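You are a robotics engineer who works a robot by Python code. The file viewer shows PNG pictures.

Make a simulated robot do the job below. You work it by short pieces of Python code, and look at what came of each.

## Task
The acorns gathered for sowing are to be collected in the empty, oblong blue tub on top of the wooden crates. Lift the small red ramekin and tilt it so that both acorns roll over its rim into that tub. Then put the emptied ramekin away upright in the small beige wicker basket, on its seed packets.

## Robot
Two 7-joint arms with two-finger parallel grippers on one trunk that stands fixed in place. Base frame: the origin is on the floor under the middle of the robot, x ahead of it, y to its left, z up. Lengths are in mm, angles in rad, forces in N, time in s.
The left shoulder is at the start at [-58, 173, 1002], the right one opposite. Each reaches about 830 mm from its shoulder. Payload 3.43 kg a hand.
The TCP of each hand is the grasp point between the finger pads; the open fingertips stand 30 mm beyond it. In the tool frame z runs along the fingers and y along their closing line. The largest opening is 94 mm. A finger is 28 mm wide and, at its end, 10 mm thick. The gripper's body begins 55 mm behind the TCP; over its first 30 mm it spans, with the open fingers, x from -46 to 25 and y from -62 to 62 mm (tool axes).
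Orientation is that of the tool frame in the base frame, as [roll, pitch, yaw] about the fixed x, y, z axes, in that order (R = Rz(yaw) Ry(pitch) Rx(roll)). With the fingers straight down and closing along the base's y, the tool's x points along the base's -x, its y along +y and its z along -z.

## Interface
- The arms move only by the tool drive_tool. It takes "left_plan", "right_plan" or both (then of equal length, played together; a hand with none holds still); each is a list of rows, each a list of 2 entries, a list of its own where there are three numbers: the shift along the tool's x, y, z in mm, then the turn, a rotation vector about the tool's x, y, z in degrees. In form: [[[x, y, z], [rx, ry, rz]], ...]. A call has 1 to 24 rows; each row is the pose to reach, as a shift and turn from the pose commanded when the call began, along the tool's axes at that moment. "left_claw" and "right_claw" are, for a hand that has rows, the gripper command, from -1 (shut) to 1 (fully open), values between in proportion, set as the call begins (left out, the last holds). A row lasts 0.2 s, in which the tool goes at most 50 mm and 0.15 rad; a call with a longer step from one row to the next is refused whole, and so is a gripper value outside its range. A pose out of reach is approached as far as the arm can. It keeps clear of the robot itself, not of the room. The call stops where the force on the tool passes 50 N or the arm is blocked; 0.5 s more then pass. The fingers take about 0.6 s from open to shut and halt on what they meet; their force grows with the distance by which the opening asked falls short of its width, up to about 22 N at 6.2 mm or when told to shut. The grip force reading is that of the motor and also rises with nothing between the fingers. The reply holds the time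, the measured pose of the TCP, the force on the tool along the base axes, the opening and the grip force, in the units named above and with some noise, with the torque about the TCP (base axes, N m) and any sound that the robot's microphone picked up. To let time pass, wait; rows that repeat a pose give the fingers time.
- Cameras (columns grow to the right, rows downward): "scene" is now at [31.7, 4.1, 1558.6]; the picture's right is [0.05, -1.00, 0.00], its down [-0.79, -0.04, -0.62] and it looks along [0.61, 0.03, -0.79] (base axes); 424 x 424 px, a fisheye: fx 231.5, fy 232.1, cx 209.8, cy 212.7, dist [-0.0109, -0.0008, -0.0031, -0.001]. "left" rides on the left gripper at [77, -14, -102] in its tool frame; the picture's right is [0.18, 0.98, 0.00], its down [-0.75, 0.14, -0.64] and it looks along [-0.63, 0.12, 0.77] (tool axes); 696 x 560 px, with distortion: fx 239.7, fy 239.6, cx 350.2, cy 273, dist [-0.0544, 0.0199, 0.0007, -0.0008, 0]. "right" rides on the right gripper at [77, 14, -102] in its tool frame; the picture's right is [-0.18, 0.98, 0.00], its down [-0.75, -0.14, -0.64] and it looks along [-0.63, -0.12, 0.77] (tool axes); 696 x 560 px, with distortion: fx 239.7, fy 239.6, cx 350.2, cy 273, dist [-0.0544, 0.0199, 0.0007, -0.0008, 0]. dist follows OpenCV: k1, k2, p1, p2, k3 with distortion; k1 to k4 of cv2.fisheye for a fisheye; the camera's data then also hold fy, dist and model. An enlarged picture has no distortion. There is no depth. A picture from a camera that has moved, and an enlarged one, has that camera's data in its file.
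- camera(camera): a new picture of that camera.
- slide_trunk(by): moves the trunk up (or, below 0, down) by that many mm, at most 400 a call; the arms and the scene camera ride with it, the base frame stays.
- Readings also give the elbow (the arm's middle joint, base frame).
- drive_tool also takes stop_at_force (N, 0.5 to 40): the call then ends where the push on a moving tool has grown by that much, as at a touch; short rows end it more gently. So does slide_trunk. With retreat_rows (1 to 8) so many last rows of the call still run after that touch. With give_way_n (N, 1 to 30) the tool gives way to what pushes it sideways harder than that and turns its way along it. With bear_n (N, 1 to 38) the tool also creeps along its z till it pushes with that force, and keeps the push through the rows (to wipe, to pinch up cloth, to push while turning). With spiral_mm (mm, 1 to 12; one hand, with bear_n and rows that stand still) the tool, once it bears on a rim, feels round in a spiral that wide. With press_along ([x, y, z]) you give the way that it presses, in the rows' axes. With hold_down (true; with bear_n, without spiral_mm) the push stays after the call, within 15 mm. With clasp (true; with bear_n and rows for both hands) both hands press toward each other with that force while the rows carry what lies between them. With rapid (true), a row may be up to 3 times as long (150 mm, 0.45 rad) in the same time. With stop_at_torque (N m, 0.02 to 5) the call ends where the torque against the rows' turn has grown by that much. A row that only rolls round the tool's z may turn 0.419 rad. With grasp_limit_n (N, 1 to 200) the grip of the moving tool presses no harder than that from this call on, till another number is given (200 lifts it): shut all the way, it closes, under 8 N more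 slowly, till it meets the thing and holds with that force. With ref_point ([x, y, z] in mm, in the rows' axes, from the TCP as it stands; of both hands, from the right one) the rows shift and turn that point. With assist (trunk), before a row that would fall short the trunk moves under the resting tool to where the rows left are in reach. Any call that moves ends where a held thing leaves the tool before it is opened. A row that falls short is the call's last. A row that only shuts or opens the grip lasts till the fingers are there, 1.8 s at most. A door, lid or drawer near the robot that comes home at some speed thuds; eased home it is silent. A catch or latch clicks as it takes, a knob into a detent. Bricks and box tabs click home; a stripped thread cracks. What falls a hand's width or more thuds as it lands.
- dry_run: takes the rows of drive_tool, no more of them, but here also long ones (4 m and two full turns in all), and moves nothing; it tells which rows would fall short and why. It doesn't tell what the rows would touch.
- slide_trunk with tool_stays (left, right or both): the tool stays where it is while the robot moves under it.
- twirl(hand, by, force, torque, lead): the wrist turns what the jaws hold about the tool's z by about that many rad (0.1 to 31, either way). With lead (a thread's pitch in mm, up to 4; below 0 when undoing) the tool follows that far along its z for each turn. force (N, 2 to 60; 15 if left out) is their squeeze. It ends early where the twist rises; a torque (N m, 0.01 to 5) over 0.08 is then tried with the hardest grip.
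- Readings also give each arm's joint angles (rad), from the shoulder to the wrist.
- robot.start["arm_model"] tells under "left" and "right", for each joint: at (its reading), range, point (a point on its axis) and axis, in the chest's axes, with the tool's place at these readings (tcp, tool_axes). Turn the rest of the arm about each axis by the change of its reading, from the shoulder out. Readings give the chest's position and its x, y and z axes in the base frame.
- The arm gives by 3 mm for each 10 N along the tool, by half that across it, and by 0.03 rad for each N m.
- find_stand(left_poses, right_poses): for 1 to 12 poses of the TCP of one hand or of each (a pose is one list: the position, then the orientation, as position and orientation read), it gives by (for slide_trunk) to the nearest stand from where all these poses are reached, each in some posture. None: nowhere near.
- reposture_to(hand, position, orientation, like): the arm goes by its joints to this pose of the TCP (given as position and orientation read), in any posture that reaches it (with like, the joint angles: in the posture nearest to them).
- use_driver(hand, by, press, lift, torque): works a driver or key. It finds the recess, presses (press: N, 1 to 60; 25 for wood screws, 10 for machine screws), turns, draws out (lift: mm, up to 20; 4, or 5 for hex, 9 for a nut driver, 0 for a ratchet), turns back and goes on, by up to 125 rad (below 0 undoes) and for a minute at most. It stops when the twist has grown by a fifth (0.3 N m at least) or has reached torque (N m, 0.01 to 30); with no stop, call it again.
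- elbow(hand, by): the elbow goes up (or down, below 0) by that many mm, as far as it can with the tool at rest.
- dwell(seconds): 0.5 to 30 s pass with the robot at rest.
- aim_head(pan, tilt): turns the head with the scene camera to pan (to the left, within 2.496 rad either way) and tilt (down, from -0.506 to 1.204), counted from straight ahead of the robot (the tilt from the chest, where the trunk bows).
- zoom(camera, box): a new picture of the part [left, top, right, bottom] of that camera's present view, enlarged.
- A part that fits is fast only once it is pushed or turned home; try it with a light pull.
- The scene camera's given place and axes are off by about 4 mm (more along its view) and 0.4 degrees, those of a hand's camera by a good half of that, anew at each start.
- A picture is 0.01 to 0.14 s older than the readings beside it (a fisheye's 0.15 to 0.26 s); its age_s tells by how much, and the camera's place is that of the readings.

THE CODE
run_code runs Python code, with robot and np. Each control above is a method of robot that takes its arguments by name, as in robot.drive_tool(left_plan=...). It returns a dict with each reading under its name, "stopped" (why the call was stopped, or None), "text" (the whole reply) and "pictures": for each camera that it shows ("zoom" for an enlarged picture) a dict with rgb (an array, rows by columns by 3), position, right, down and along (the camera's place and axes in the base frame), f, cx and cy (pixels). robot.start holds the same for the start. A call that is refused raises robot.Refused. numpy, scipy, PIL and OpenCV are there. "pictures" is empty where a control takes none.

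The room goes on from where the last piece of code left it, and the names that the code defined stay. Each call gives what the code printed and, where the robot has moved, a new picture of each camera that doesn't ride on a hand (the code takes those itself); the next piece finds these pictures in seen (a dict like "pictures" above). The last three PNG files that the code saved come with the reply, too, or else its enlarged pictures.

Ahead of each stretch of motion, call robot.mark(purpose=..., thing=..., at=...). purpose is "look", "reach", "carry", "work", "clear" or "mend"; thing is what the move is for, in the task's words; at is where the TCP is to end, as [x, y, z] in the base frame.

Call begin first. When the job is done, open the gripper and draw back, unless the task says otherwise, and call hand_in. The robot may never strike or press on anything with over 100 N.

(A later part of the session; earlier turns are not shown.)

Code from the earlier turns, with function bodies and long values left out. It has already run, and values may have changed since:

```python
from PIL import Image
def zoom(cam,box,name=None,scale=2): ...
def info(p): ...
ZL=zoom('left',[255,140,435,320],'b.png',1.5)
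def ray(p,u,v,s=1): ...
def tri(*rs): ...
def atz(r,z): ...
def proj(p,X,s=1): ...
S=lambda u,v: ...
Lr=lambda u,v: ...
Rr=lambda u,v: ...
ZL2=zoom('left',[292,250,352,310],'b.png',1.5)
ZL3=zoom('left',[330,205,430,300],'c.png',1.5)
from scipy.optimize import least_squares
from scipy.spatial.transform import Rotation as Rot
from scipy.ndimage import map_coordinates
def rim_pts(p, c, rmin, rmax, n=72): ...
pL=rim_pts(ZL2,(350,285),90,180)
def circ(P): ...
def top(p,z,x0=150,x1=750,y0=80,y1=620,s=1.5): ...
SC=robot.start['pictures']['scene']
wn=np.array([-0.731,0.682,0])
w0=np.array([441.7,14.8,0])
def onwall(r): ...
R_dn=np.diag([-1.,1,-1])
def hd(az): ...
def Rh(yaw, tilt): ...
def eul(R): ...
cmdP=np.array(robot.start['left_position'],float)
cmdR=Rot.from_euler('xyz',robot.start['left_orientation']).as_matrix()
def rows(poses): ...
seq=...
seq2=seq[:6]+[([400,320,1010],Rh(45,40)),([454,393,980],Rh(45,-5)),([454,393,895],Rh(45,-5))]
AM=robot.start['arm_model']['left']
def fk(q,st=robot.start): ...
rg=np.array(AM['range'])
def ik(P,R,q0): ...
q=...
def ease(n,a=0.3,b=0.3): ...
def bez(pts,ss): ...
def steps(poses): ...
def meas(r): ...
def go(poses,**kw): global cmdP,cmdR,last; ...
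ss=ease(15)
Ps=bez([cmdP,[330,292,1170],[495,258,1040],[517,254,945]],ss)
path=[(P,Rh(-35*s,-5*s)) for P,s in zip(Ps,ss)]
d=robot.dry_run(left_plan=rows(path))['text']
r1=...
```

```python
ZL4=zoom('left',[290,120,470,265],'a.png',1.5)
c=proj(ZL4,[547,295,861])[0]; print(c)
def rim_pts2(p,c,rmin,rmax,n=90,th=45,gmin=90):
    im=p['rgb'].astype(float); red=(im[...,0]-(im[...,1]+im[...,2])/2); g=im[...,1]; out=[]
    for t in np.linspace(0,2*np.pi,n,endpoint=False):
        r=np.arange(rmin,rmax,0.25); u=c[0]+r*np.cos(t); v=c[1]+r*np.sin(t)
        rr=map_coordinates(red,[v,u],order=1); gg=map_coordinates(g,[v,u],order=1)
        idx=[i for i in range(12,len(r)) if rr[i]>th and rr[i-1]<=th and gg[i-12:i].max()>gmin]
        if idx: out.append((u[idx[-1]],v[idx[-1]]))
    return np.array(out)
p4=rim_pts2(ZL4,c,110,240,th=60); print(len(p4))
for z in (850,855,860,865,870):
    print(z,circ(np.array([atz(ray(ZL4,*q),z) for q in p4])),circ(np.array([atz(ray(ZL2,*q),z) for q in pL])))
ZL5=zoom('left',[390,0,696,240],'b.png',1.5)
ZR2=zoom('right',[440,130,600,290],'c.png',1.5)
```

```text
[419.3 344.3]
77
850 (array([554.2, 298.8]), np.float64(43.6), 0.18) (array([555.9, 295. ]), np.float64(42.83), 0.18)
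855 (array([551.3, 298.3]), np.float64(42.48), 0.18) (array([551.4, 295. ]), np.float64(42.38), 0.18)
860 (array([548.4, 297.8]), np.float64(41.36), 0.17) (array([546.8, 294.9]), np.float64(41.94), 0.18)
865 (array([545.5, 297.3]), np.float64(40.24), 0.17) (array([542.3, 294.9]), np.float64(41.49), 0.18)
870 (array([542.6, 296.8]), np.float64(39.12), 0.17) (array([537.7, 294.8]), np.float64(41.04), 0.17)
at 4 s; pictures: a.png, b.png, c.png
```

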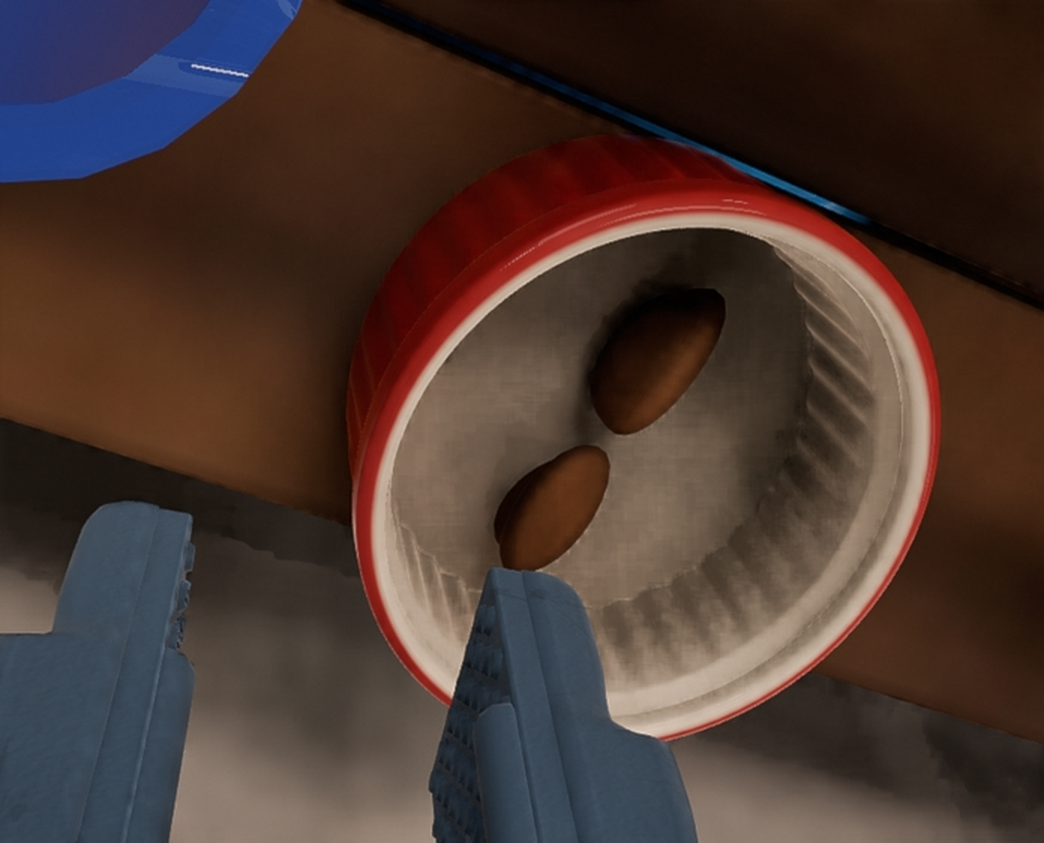

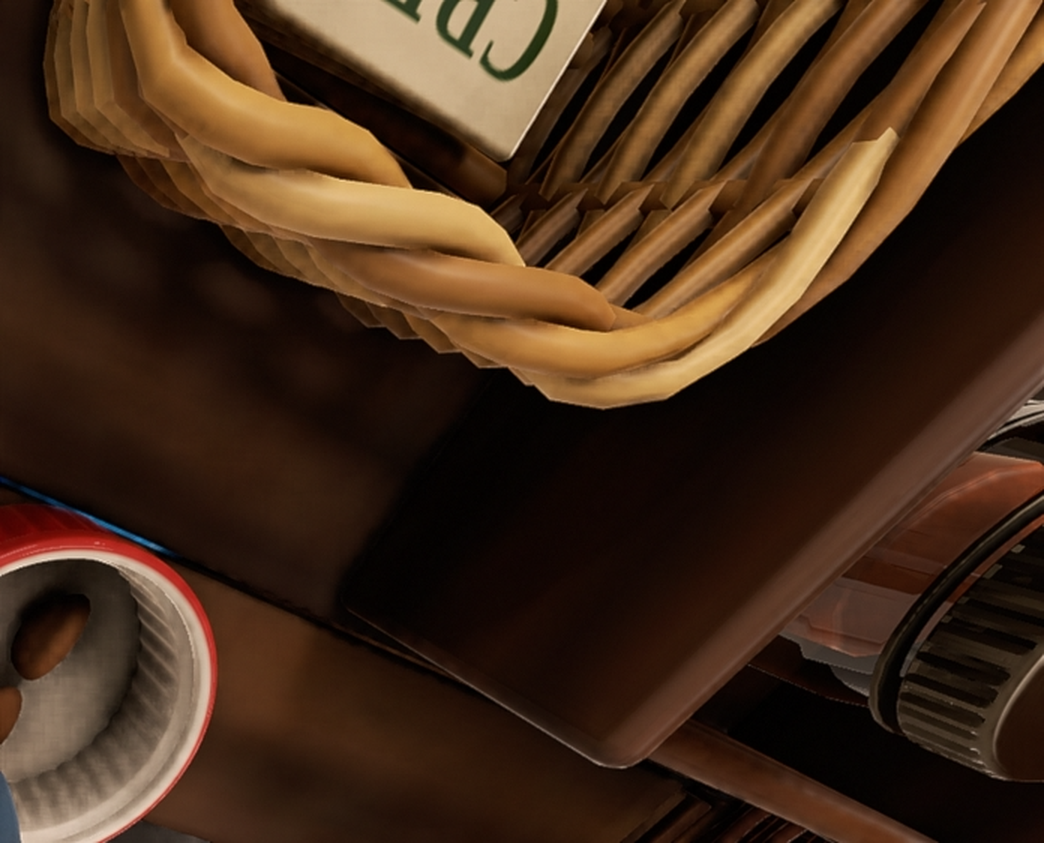

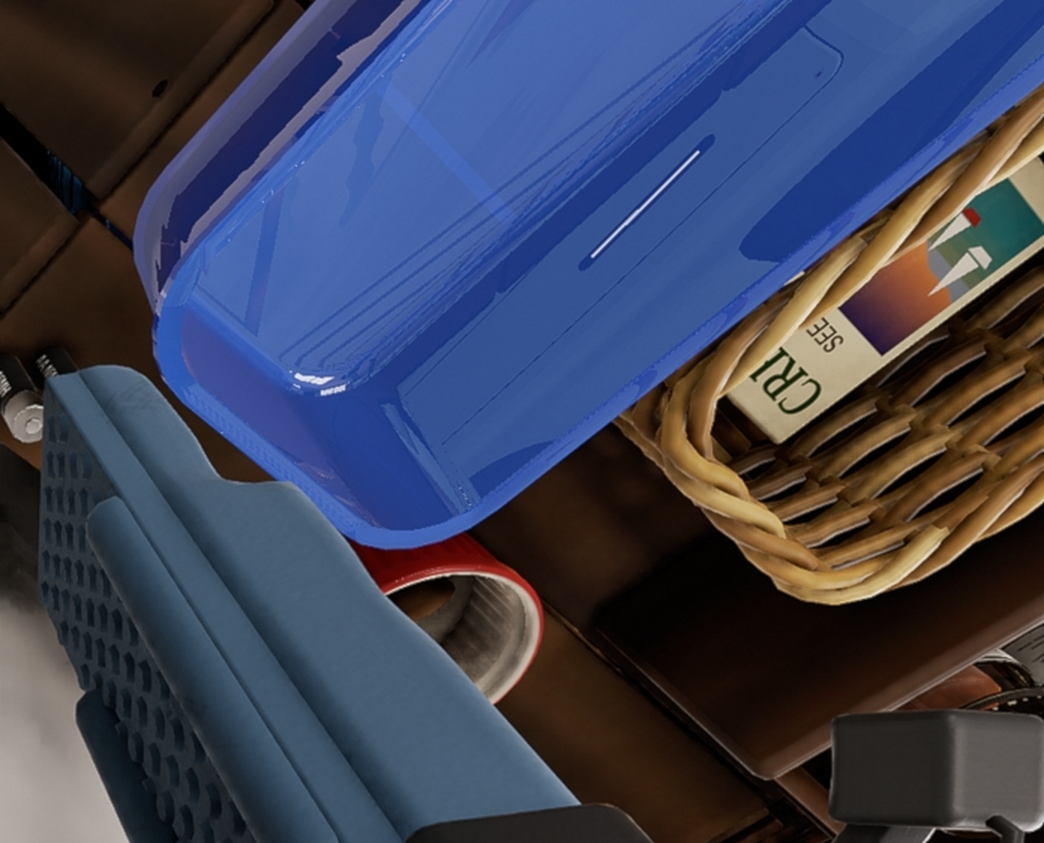

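```python
P1,R1=meas(r1)
for y in (-14.9,14.9):
    for x,z in ((14,30),(10,30),(0,30),(-10,30),(-14,30),(14,0),(-14,0)):
        print((x,y,z),proj(ZL4,P1+R1@[x,y,z],1.5)[0],end='; ')
    print()
print('packet C',tri(ray(ZL5,509,162,1.5),ray(ZL3,441,526,1.5)),tri(ray(ZL5,509,162,1.5),ray(ZL3,441,526,1.5),ray(ZR2,778,443,1.5)))
print('strand',tri(ray(ZL5,893,133,1.5),ray(ZL3,515,675,1.5)),tri(ray(ZL5,893,133,1.5),ray(ZL3,515,675,1.5),ray(ZR2,945,529,1.5)))
print('caddy top',tri(ray(ZL5,615,766,1.5),ray(ZL2,1020,828,1.5),ray(ZR2,766,777,1.5)))
print('caddy foot',tri(ray(ZL5,345,604,1.5),ray(ZL2,990,452,1.5),ray(ZR2,594,620,1.5)))
print('acorn1',tri(ray(ZL4,553,508,1.5),ray(ZL2,471,353,1.5)))
print('acorn2',tri(ray(ZL4,657,360,1.5),ray(ZL2,603,305,1.5)))
P0,R0_=meas(robot.start)
for y in (-47.1,47.1):
    for x,z in ((14,30),(10,30),(0,30),(-10,30),(-14,30),(14,0),(-14,0)):
        print((x,y,z),proj(ZL,P0+R0_@[x,y,z],1.5)[0],end='; ')
    print()
def intool(p,u,v,s,P,R,y):
    o,d=ray(p,u,v,s); o=R.T@(o-P); d=R.T@d; return o+d*(y-o[1])/d[1]
def rt(p,u,v,s,P,R):
    o,d=ray(p,u,v,s); return R.T@(o-P), R.T@d
# same tip corner at four known y
obs=[(rt(ZL,156,275,1.5,P0,R0_),-47.1),(rt(ZL,897,405,1.5,P0,R0_),47.1),(rt(ZL4,191,515,1.5,P1,R1),-14.9),(rt(ZL4,489,568,1.5,P1,R1),14.9)]
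for (o,d),y in obs: print(y,o+d*(30-o[2])/d[2])
ZL6=zoom('left',[250,185,445,335],'a.png',1.5)
ZS3=zoom('scene',[118,180,168,230],'b.png',2)
```

```text
(14, -14.9, 30) [224.3 531.8]; (10, -14.9, 30) [219.6 566.1]; (0, -14.9, 30) [208.5 646.7]; (-10, -14.9, 30) [198.3 720.9]; (-14, -14.9, 30) [194.4 749. ]; (14, -14.9, 0) [200.2 680.5]; (-14, -14.9, 0) [168.4 915. ]; 
(14, 14.9, 30) [498.  579.5]; (10, 14.9, 30) [488.7 612.1]; (0, 14.9, 30) [466.9 689.1]; (-10, 14.9, 30) [446.8 760. ]; (-14, 14.9, 30) [439.2 786.9]; (14, 14.9, 0) [525.9 732.8]; (-14, 14.9, 0) [453.9 954.9]; 
packet C (array([486.9, 415.2, 837.4]), [1.2, 1.2]) (array([485.8, 414. , 842.3]), [1.1, 3.1, 2.9])
strand (array([495.8, 434.8, 890. ]), [1.3, 1.3]) (array([495.2, 433.8, 893.8]), [1.2, 3.2, 3.5])
caddy top (array([576.8, 394.3, 917.7]), [2.5, 1.6, 3.8])
caddy foot (array([572.2, 389.8, 822.7]), [0.5, 2.8, 2.3])
acorn1 (array([559.2, 284.4, 825.7]), [1.9, 1.9])
acorn2 (array([541.2, 308.2, 827.4]), [1.7, 1.7])
(14, -47.1, 30) [188.  295.4]; (10, -47.1, 30) [188.8 325.1]; (0, -47.1, 30) [190.6 394.9]; (-10, -47.1, 30) [192.3 458.9]; (-14, -47.1, 30) [192.9 483.1]; (14, -47.1, 0) [116.2 415.1]; (-14, -47.1, 0) [131.6 619.4]; 
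(14, 47.1, 30) [903.2 416.6]; (10, 47.1, 30) [891.9 442.1]; (0, 47.1, 30) [865.3 502.3]; (-10, 47.1, 30) [840.7 557.9]; (-14, 47.1, 30) [831.4 578.9]; (14, 47.1, 0) [969.  548.1]; (-14, 47.1, 0) [877.5 720.1]; 
-47.1 [ 15.9 -50.9  30. ]
47.1 [15.5 45.6 30. ]
-14.9 [ 15.2 -18.6  30. ]
14.9 [15.1 13.6 30. ]
at 4 s; pictures: a.png, b.png
```

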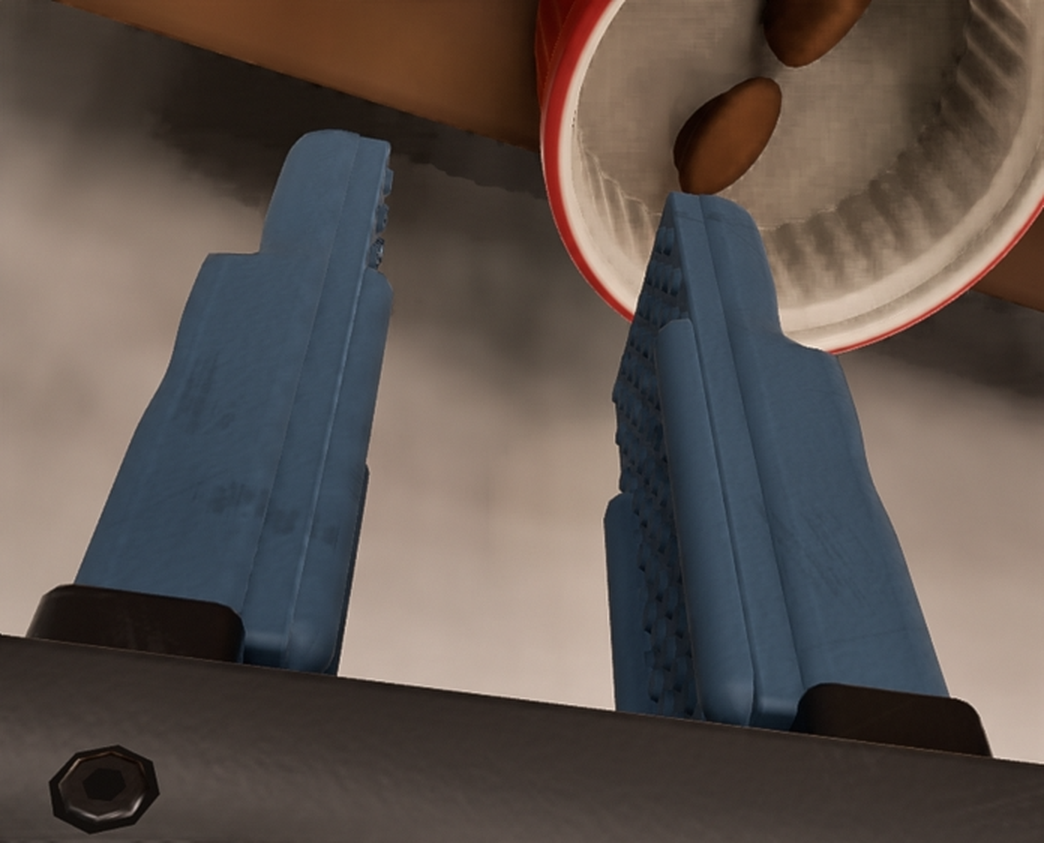

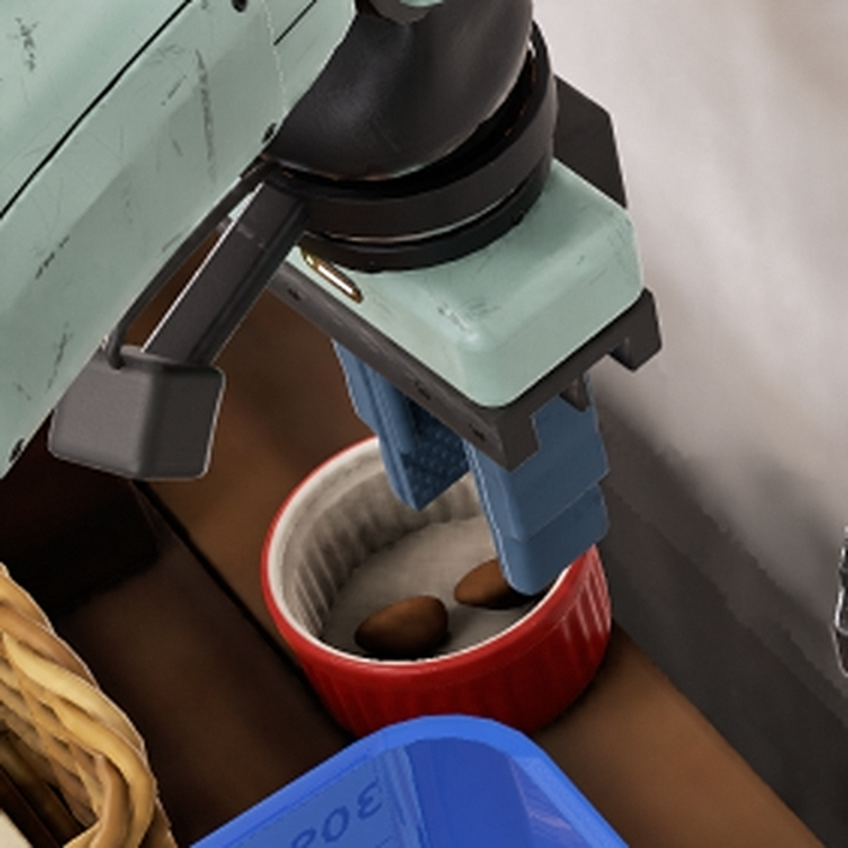

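```python
G=np.array([528.7,267.5,866.5]); RG=Rh(-35,-5)
ss=ease(7,0.35,0.5)
Ps=bez([cmdP,[524,261,925],[526.5,264.5,900],G],ss)
robot.mark(purpose='reach',thing='small red ramekin',at=G.tolist())
r2=go([(P,RG) for P in Ps],left_claw=-0.5)
ZL7=zoom('left',[270,120,510,320],'a.png',1.5)
ZS4=zoom('scene',[118,185,168,235],'b.png',2)
P2,R2=meas(r2)
p7=rim_pts2(ZL7,proj(ZL7,[550.7,298.2,856])[0],110,270,th=60); print(len(p7))
for z in (853,856,859): print(z,circ(np.array([atz(ray(ZL7,*q),z) for q in p7])))
```

```text
time_s: 5.3
left_position: [529.4, 266.3, 865.9]
left_orientation: [3.053, 0.002, 2.531]
left_wrist_force: [0.2, 0.3, -0.4]
left_moment: [0.03, 0.03, 0.04]
left_finger_gap: 23.7
left_grip_force: 0.1
left_joint angles: [0.283, 0.888, 0.565, 0.923, -0.892, 1.316, -0.384]
left_elbow: [224.2, 288.5, 1115.6]
left joints allow a turn about the tool's z of: [2.618, -3.665]
trunk travel left (down, up): [-279.0, 57.0]
chest position: [-87.8, 0.3, 1005.0]
chest axes: [[0.9896, 0.0, -0.1441], [0.0, 1.0, 0.0], [0.1441, 0.0, 0.9896]]
head pan, tilt: [0.054, 0.908]
stopped None err [ 0.7 -1.2 -0.6] [-0.  -0.1  0. ]
73
853 (array([552.2, 296.9]), np.float64(42.91), 0.25)
856 (array([549.6, 296.8]), np.float64(41.77), 0.24)
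859 (array([547. , 296.7]), np.float64(40.64), 0.23)
at 5 s; pictures: scene, a.png, b.png
```

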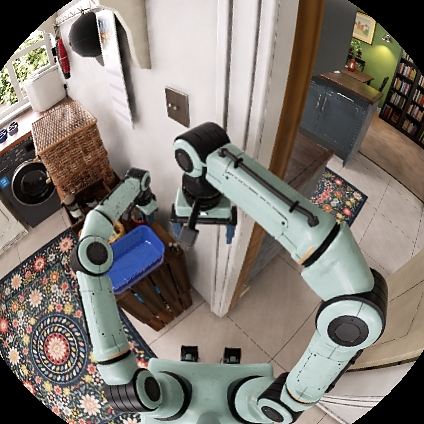

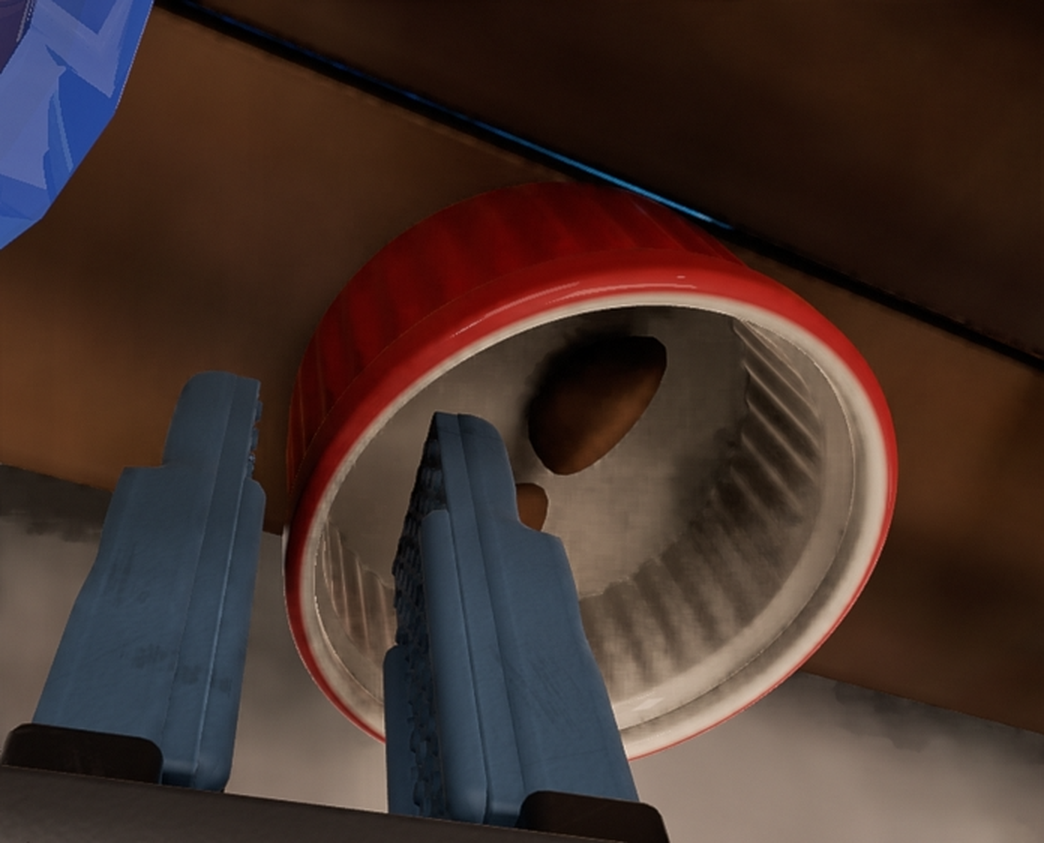

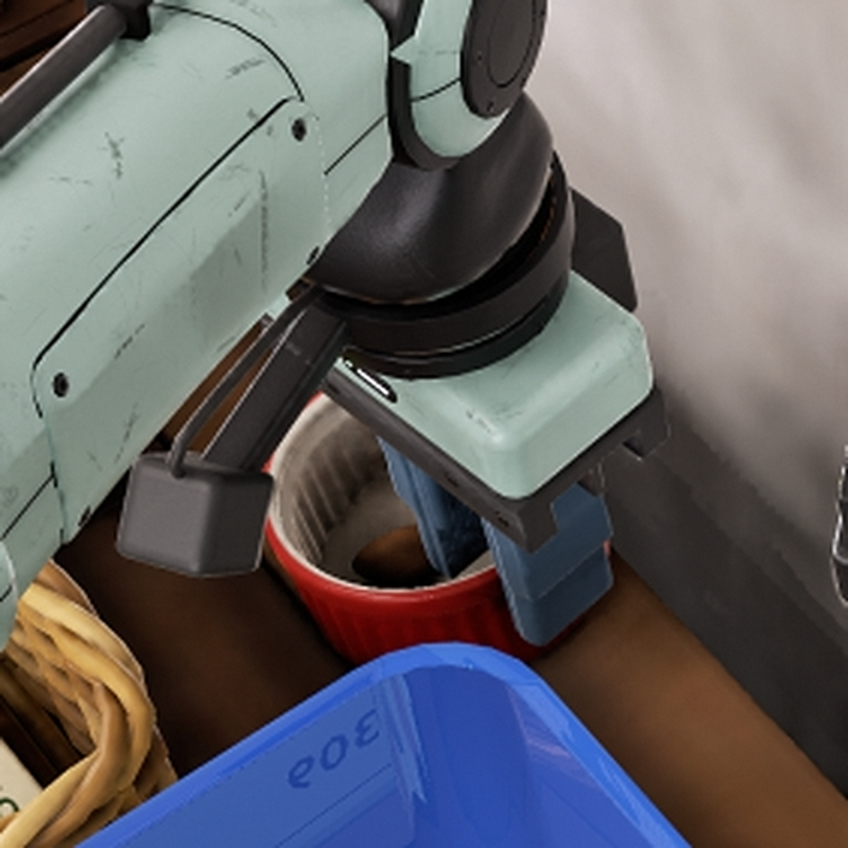

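```python
r3=go([(cmdP,cmdR)],left_claw=-1)
def fit3(p,pts,r,x0,rad=42.3):
    P,R=meas(r); rs=[rt(p,u,v,1,P,R) for u,v in pts]; o=rs[0][0]; D=np.array([d for _,d in rs])
    def f(x):
        n=np.array([x[3],x[4],-1.]); n/=np.linalg.norm(n); X=o+D*(((x[:3]-o)@n)/(D@n))[:,None]
        return np.linalg.norm(X-x[:3],axis=1)-rad
    s=least_squares(f,x0,loss='soft_l1',f_scale=0.2); x=s.x
    print('rim centre in tool',x[:3],'lean deg',np.degrees(np.arctan(x[3:])),'res',np.round(np.median(abs(s.fun)),2),len(pts))
    n=np.array([x[3],x[4],-1.]); return x[:3],n/np.linalg.norm(n)
fit3(ZL7,p7,r2,[0,36,14,0,0.09])
ZL8=zoom('left',[270,120,510,320],'a.png',1.5)
p8=rim_pts2(ZL8,(395,345),110,270,th=60)
fit3(ZL8,p8,r3,[0,36,14,0,0.09])
```

```text
time_s: 5.9
left_position: [529.2, 266.5, 865.5]
left_orientation: [3.055, 0.002, 2.531]
left_wrist_force: [-0.6, 0.3, -0.2]
left_mean force: [0.24, 0.3, -0.61]
left_moment: [-0.06, 0.05, -0.01]
left_finger_gap: 7.1
left_grip_force: 21.8
left_joint angles: [0.284, 0.89, 0.567, 0.922, -0.89, 1.318, -0.386]
left_elbow: [226.5, 291.5, 1111.6]
left joints allow a turn about the tool's z of: [2.618, -3.665]
trunk travel left (down, up): [-279.0, 57.0]
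chest position: [-87.8, 0.4, 1005.0]
chest axes: [[0.9896, 0.0, -0.1441], [0.0, 1.0, -0.0001], [0.1441, 0.0001, 0.9896]]
head pan, tilt: [0.054, 0.908]
stopped None err [ 0.5 -1.  -1. ] [-0.1 -0.1  0. ]
rim centre in tool [ 0.5 35.9 13.5] lean deg [-0.7  5.9] res 0.05 73
rim centre in tool [ 4.  38.  12.5] lean deg [-0.6  4.2] res 0.04 67
at 6 s; pictures: scene, a.png
```

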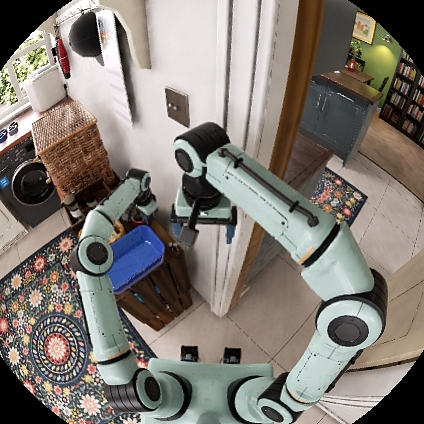

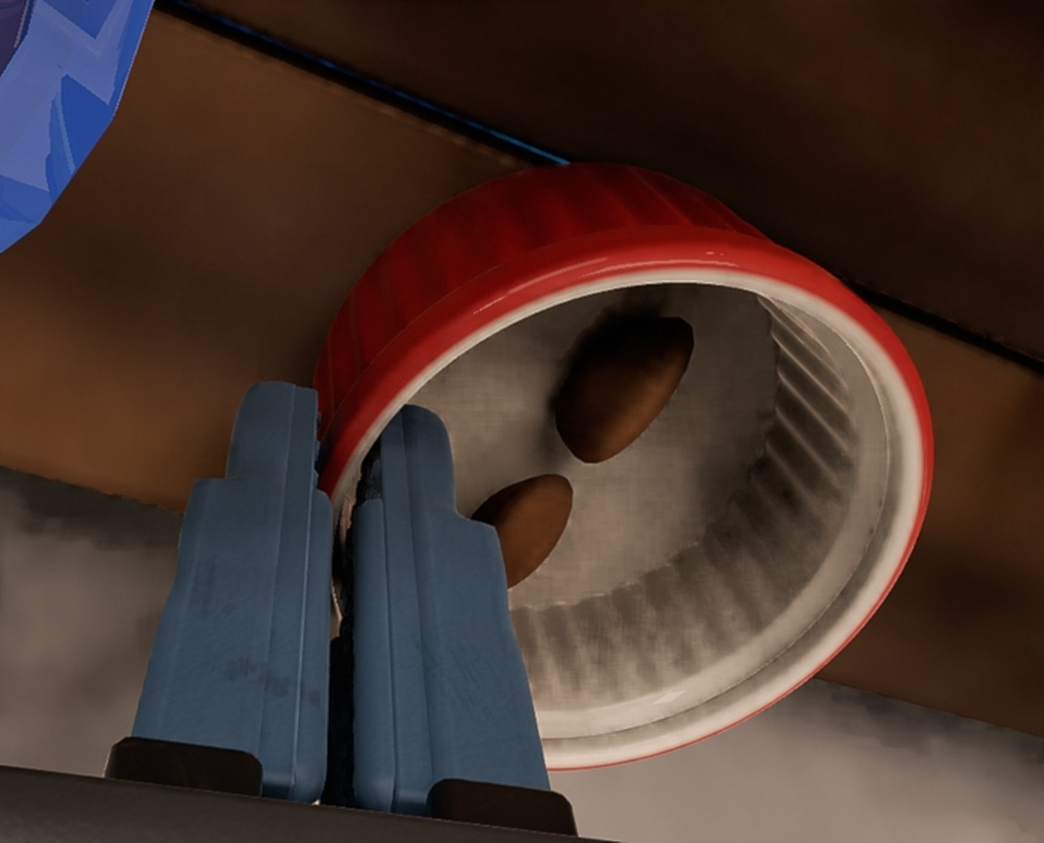

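```python
ss=ease(7,0.45,0.35)
E=np.array([516,261,978.])
Ps=bez([cmdP,[529,267.5,920],[526,266,955],E],ss)
robot.mark(purpose='carry',thing='small red ramekin',at=E.tolist())
r4=go([(P,Rh(-35+8*s*s,-5)) for P,s in zip(Ps,ss)])
ZL9=zoom('left',[270,120,510,320],'a.png',1.5)
p9=rim_pts2(ZL9,(395,345),110,270,th=60)
rc,rn=fit3(ZL9,p9,r4,[0,36,14,0,0.09])
L4=robot.camera(camera='left')['pictures']['left']; Image.fromarray(L4['rgb']).save('b.png')
ZL10=zoom('left',[370,0,640,180],'c.png',1.5)
```

```text
time_s: 7.9
left_position: [517.1, 261.3, 978.2]
left_orientation: [3.051, 0.002, 2.67]
left_wrist_force: [-0.5, -0.8, 0.4]
left_moment: [-0.01, -0.02, 0.02]
left_finger_gap: 0.1
left_grip_force: 16.9
left_joint angles: [0.18, 0.763, 0.548, 0.798, -0.826, 1.546, -0.311]
left_elbow: [209.5, 269.1, 1156.0]
left joints allow a turn about the tool's z of: [2.793, -3.491]
trunk travel left (down, up): [-279.0, 57.0]
chest position: [-87.8, 0.3, 1005.0]
chest axes: [[0.9896, 0.0, -0.1441], [0.0, 1.0, 0.0], [0.1441, 0.0, 0.9896]]
head pan, tilt: [0.054, 0.908]
stopped in row 7 (left hand): the held thing left the tool; the commanded pose is now the measured one
stopped stopped in row 7 (left hand): the held thing left the tool; the commanded pose is now the measured one err [1.1 0.3 0.2] [ 0.1 -0.2 -0. ]
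rim centre in tool [  40.3    0.4 -115.7] lean deg [-71.4 -83.4] res 0.0 21
at 8 s; pictures: scene, a.png, b.png, c.png
```

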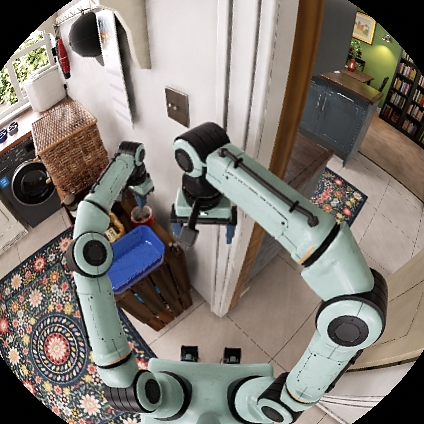

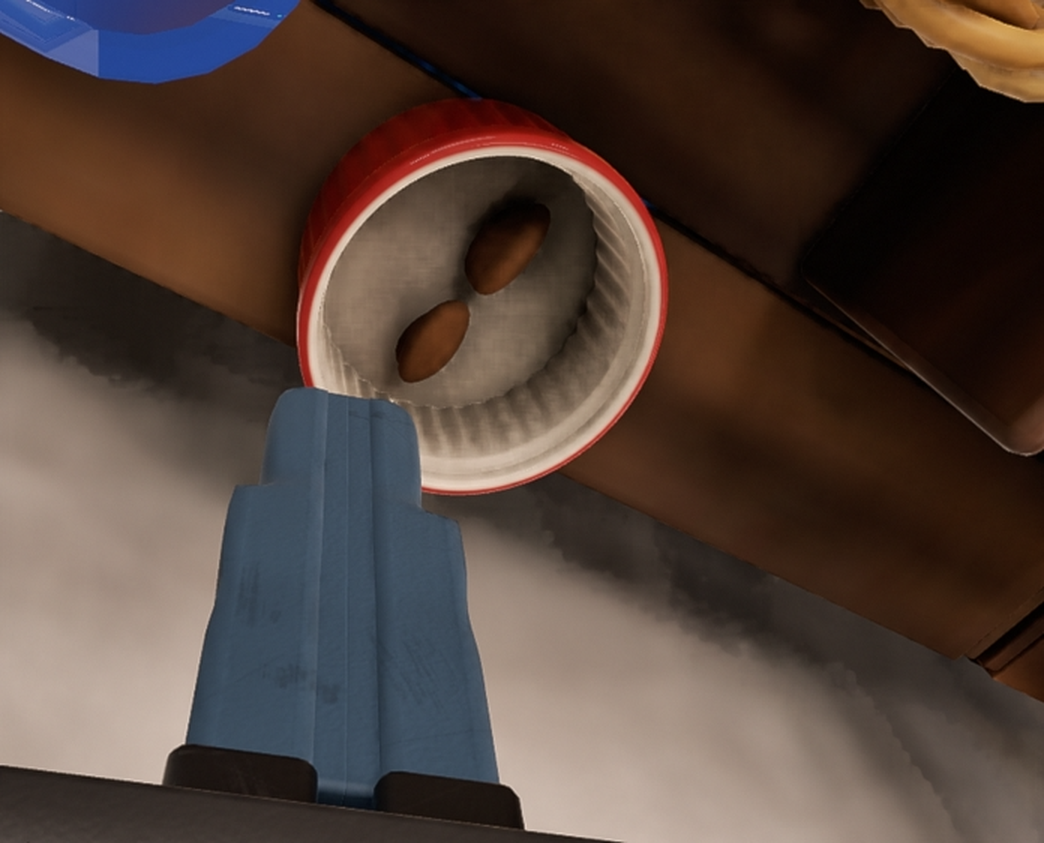

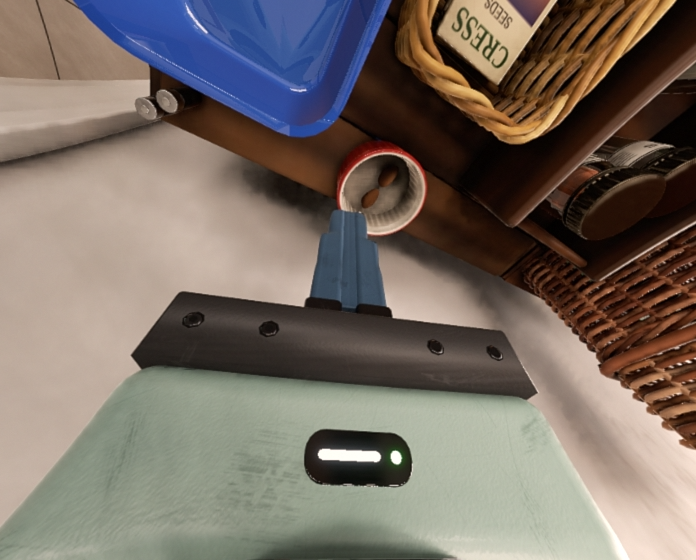

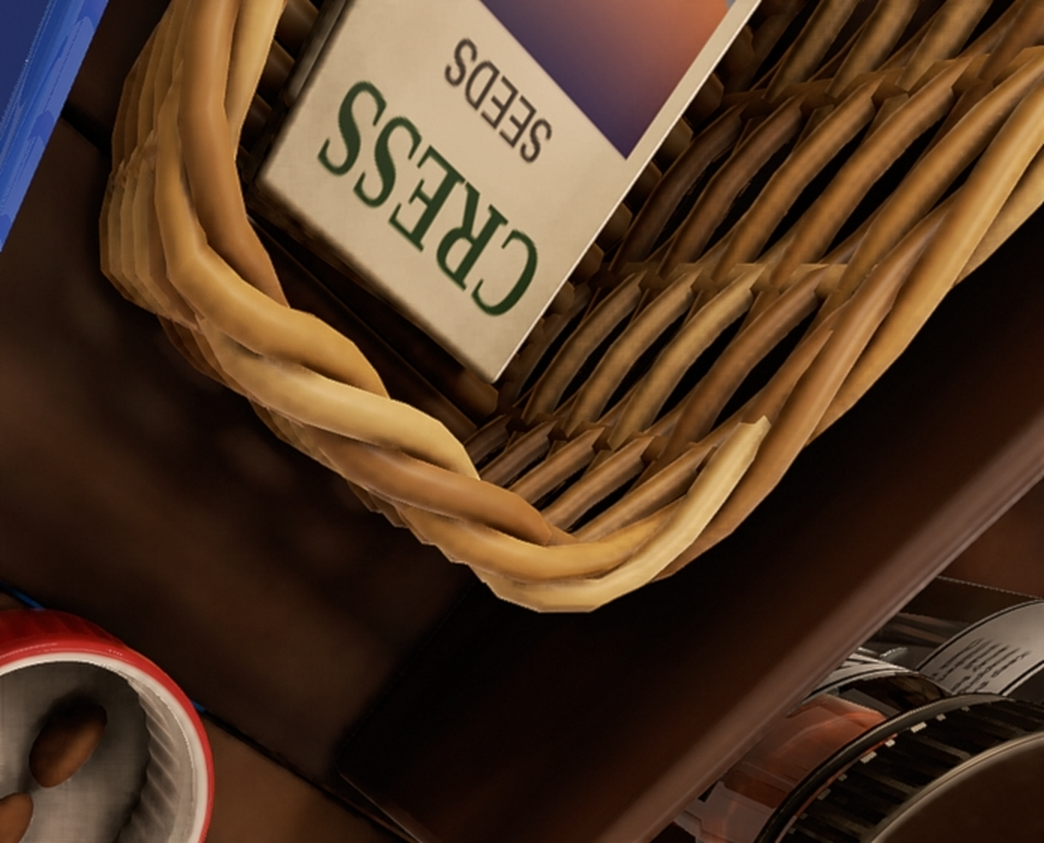

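```python
print({k:v for k,v in r4.items() if k not in('text','pictures')})
ZL11=zoom('left',[315,130,450,245],'a.png',1.5)
c=proj(ZL11,[548,298,856])[0]
p11=rim_pts2(ZL11,c,130,260,th=60); print(len(p11))
for z in (853,856,859): print(z,circ(np.array([atz(ray(ZL11,*q),z) for q in p11])))
P3,R3=meas(r3); print('gripped at',P3+R3@[4,38,12.5])
print('acorns now',atz(ray(ZL9,432,342,1.5),826),atz(ray(ZL9,508,247,1.5),827))
print('acorns gripped',atz(ray(ZL8,520,532,1.5),827),atz(ray(ZL8,623,390,1.5),828))
print('acorns first',atz(ray(ZL4,553,508,1.5),826),atz(ray(ZL4,657,360,1.5),827))
ZS5=zoom('scene',[122,194,162,234],'b.png',2)
pS5=rim_pts(ZS5,(212,206),40,100); print(circ(np.array([atz(ray(ZS5,*q),860) for q in pS5])))
ZR3=zoom('right',[470,200,570,290],'c.png',1.5)
```

```text
{'stopped': 'stopped in row 7 (left hand): the held thing left the tool; the commanded pose is now the measured one', 'time_s': 7.9, 'left_position': [517.1, 261.3, 978.2], 'left_orientation': [3.051, 0.002, 2.67], 'left_wrist_force': [-0.5, -0.8, 0.4], 'left_moment': [-0.01, -0.02, 0.02], 'left_finger_gap': 0.1, 'left_grip_force': 16.9, 'left_joint angles': [0.18, 0.763, 0.548, 0.798, -0.826, 1.546, -0.311], 'left_elbow': [209.5, 269.1, 1156.0], 'right_position': [296.1, 31.3, 1151.0], 'right_orientation': [-3.141, 0.0, -3.142], 'right_wrist_force': [-0.7, 0.4, 0.2], 'right_moment': [-0.02, 0.02, 0.01], 'right_finger_gap': 94.2, 'right_grip_force': 0.1, 'right_joint angles': [-0.723, 0.36, 0.159, 1.276, -0.393, 1.684, 0.84], 'right_elbow': [90.6, -179.4, 1287.3], "left joints allow a turn about the tool's z of": [2.793, -3.491], 'trunk travel left (down, up)': [-279.0, 57.0], 'chest position': [-87.8, 0.3, 1005.0], 'chest axes': [[0.9896, 0.0, -0.1441], [0.0, 1.0, 0.0], [0.1441, 0.0, 0.9896]],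 'head pan, tilt': [0.054, 0.908], 'stopped in row 7 (left hand)': 'the held thing left the tool; the commanded pose is now the measured one'}
77
853 (array([547.3, 298.1]), np.float64(42.49), 0.14)
856 (array([545.9, 297.8]), np.float64(41.92), 0.14)
859 (array([544.4, 297.5]), np.float64(41.35), 0.14)
gripped at [548.3 300.7 856.3]
acorns now [556.8 286.7 826. ] [538.  311.1 827. ]
acorns gripped [558.1 290.  827. ] [539.2 312.9 828. ]
acorns first [559.4 286.2 826. ] [542.  309.9 827. ]
(array([556.4, 302.2]), np.float64(42.8), 0.1)
at 8 s; pictures: a.png, b.png, c.png
```

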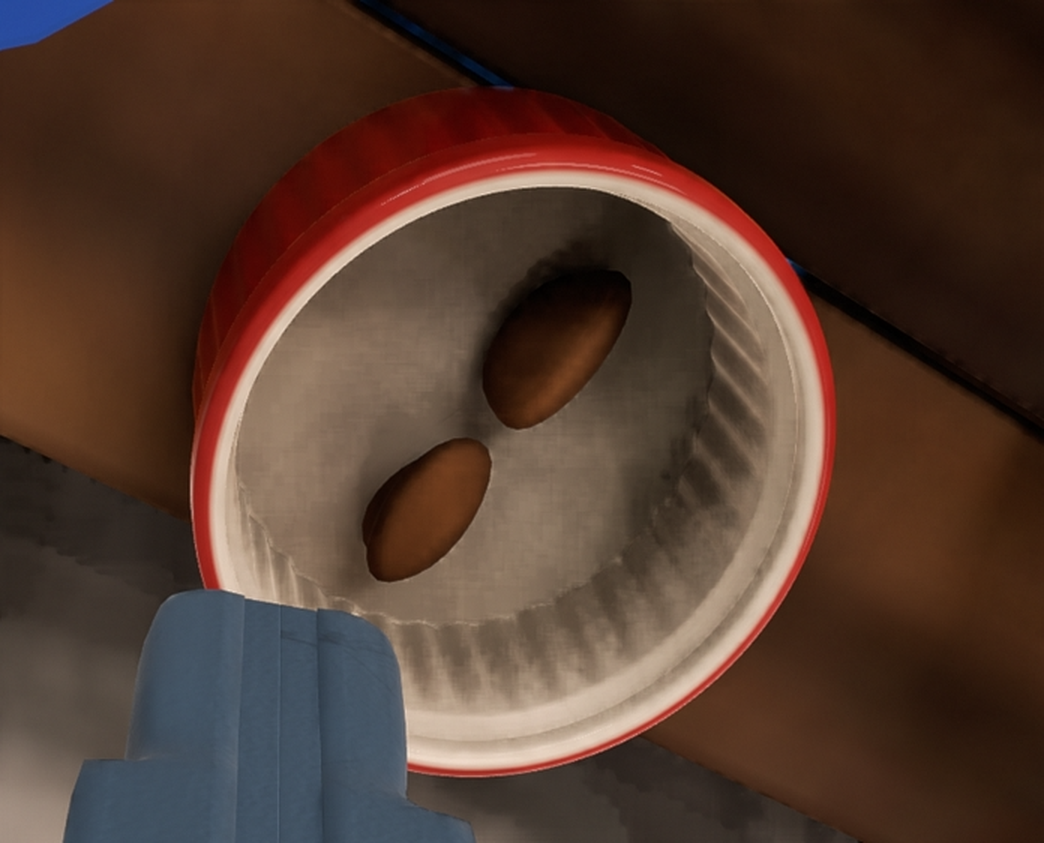

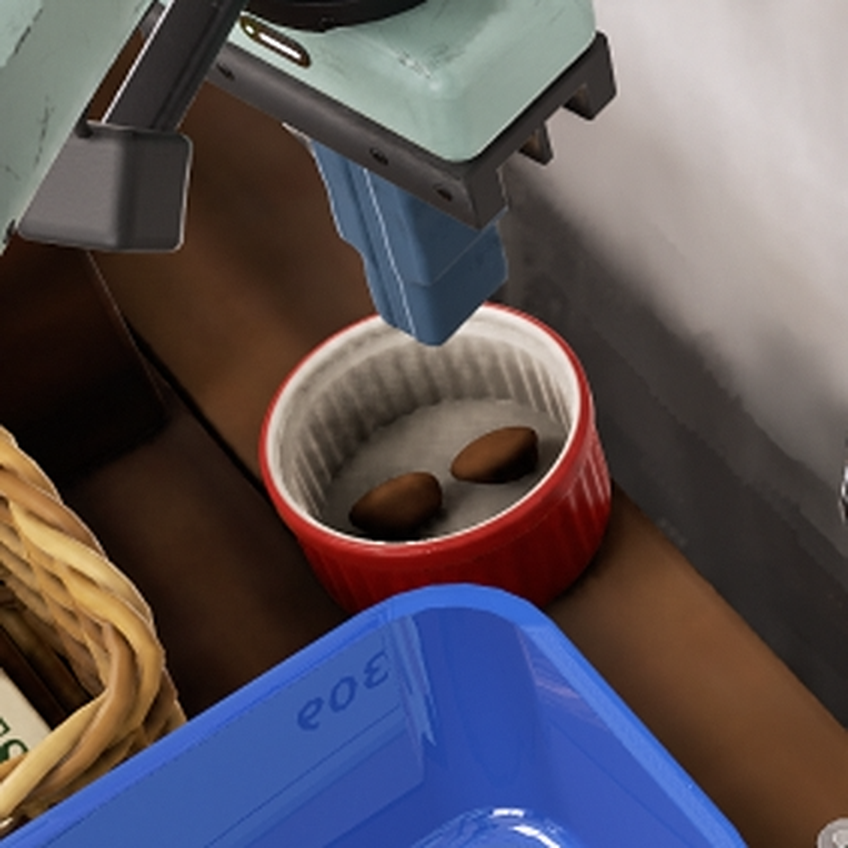

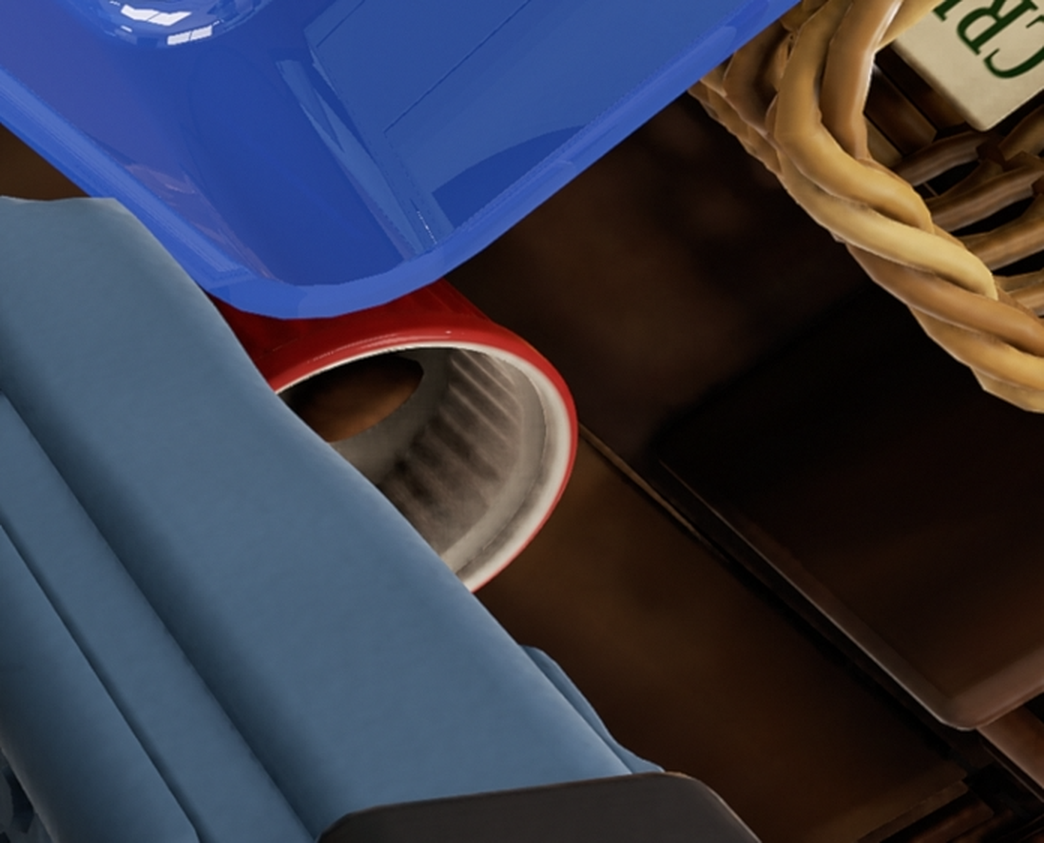

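```python
# inner floor edge, to know the depth available
for z in (815,818,821):
    print(z,[round(float(np.linalg.norm(atz(ray(ZL11,u,v,1.5),z)[:2]-[546.3,297.9])),1) for u,v in [(708,340),(690,480),(600,572),(470,622),(380,618),(240,480)]])
G=np.array([526.8,265.7,856.0])
ss=ease(9,0.35,0.5)
Ps=bez([cmdP,[522,261,930],[524.5,263.5,895],G],ss)
robot.mark(purpose='mend',thing='small red ramekin',at=G.tolist())
r5=go([(P,Rh(-27-8*min(1,s/0.7),-5)) for P,s in zip(Ps,ss)],left_claw=-0.52)
ZL12=zoom('left',[270,130,530,330],'a.png',1.5)
p12=rim_pts2(ZL12,proj(ZL12,[546.6,298.1,855])[0],110,280,th=60)
fit3(ZL12,p12,r5,[0,36,4,0,0.09])
```

```text
815 [37.7, 40.3, 38.9, 38.4, 38.9, 37.8]
818 [36.9, 38.9, 37.2, 36.8, 37.6, 37.6]
821 [36.2, 37.5, 35.5, 35.2, 36.3, 37.4]
time_s: 10.2
left_position: [525.5, 266.4, 855.7]
left_orientation: [3.052, -0.002, 2.531]
left_wrist_force: [0.3, 0.7, 0.7]
left_moment: [0.03, -0.01, 0.01]
left_finger_gap: 22.9
left_grip_force: 0.0
left_joint angles: [0.274, 0.873, 0.508, 0.972, -0.855, 1.267, -0.377]
left_elbow: [225.0, 289.4, 1117.6]
left joints allow a turn about the tool's z of: [2.618, -4.014]
trunk travel left (down, up): [-279.0, 57.0]
chest position: [-87.8, 0.3, 1005.0]
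chest axes: [[0.9896, 0.0, -0.1441], [0.0, 1.0, 0.0], [0.1441, 0.0, 0.9896]]
head pan, tilt: [0.054, 0.908]
stopped None err [-1.3  0.7 -0.3] [0.2 0.  0. ]
rim centre in tool [ 0.8 38.6  4.6] lean deg [-0.4  5.8] res 0.07 72
at 10 s; pictures: scene, a.png
```

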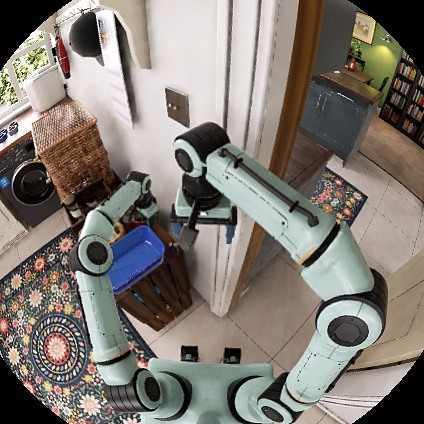

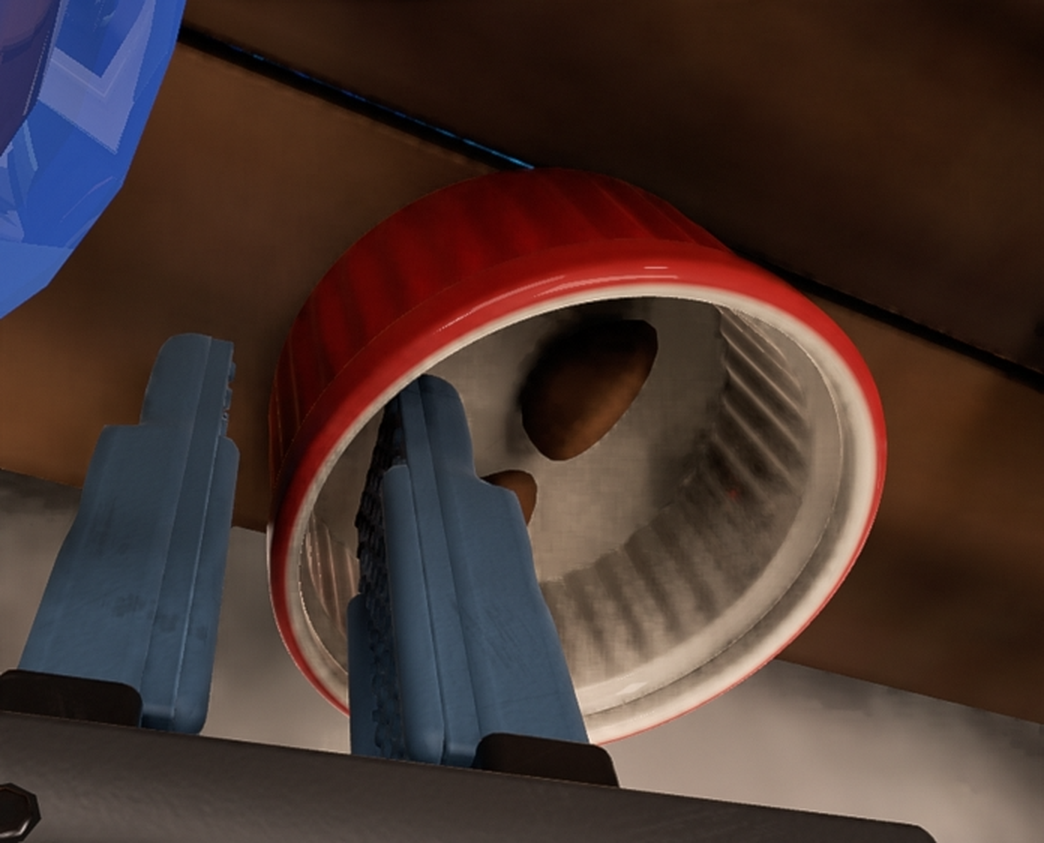

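```python
def inhand(r,name=None):
    Z=zoom('left',[270,130,530,330],name,1.5)
    p=rim_pts2(Z,(395,345),110,280,th=60)
    return fit3(Z,p,r,[2,38,4,0,0.09])
r6=go([(cmdP,cmdR)],left_claw=-1); inhand(r6,'a.png')
E=cmdP+[0,0,12]
robot.mark(purpose='carry',thing='small red ramekin',at=E.tolist())
P_=cmdP.copy()
r7=go([(P_+[0,0,12*s],cmdR) for s in ease(4,0.5,0.4)]); inhand(r7,'b.png')
```

```text
time_s: 10.7
left_position: [525.4, 266.3, 855.4]
left_orientation: [3.054, -0.002, 2.531]
left_wrist_force: [0.3, 0.4, 0.1]
left_mean force: [-0.15, 0.23, -0.09]
left_moment: [-0.04, 0.02, 0.0]
left_finger_gap: 7.5
left_grip_force: 22.2
left_joint angles: [0.274, 0.873, 0.51, 0.97, -0.853, 1.269, -0.379]
left_elbow: [225.0, 289.4, 1117.6]
left joints allow a turn about the tool's z of: [2.618, -4.014]
trunk travel left (down, up): [-279.0, 57.0]
chest position: [-87.8, 0.3, 1005.0]
chest axes: [[0.9896, 0.0, -0.1441], [0.0, 1.0, 0.0], [0.1441, 0.0, 0.9896]]
head pan, tilt: [0.054, 0.908]
stopped None err [-1.4  0.6 -0.6] [0.1 0.1 0. ]
rim centre in tool [ 2.6 38.4  3.7] lean deg [0.2 4.3] res 0.03 68
time_s: 12.0
left_position: [526.5, 265.6, 868.2]
left_orientation: [3.054, -0.002, 2.531]
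left_wrist_force: [0.5, 0.8, -2.2]
left_moment: [-0.04, 0.09, 0.02]
left_finger_gap: 7.4
left_grip_force: 22.1
left_joint angles: [0.267, 0.862, 0.511, 0.955, -0.846, 1.292, -0.386]
left_elbow: [218.1, 286.9, 1121.4]
left joints allow a turn about the tool's z of: [2.618, -3.665]
trunk travel left (down, up): [-279.0, 57.0]
chest position: [-87.7, 0.3, 1005.0]
chest axes: [[0.9896, 0.0, -0.1442], [0.0, 1.0, 0.0], [0.1442, 0.0, 0.9896]]
head pan, tilt: [0.054, 0.908]
stopped None err [-0.3 -0.1  0.2] [0.1 0.1 0. ]
rim centre in tool [ 4.  37.8  4.6] lean deg [0.1 4.3] res 0.03 68
at 12 s; pictures: scene, a.png, b.png
```

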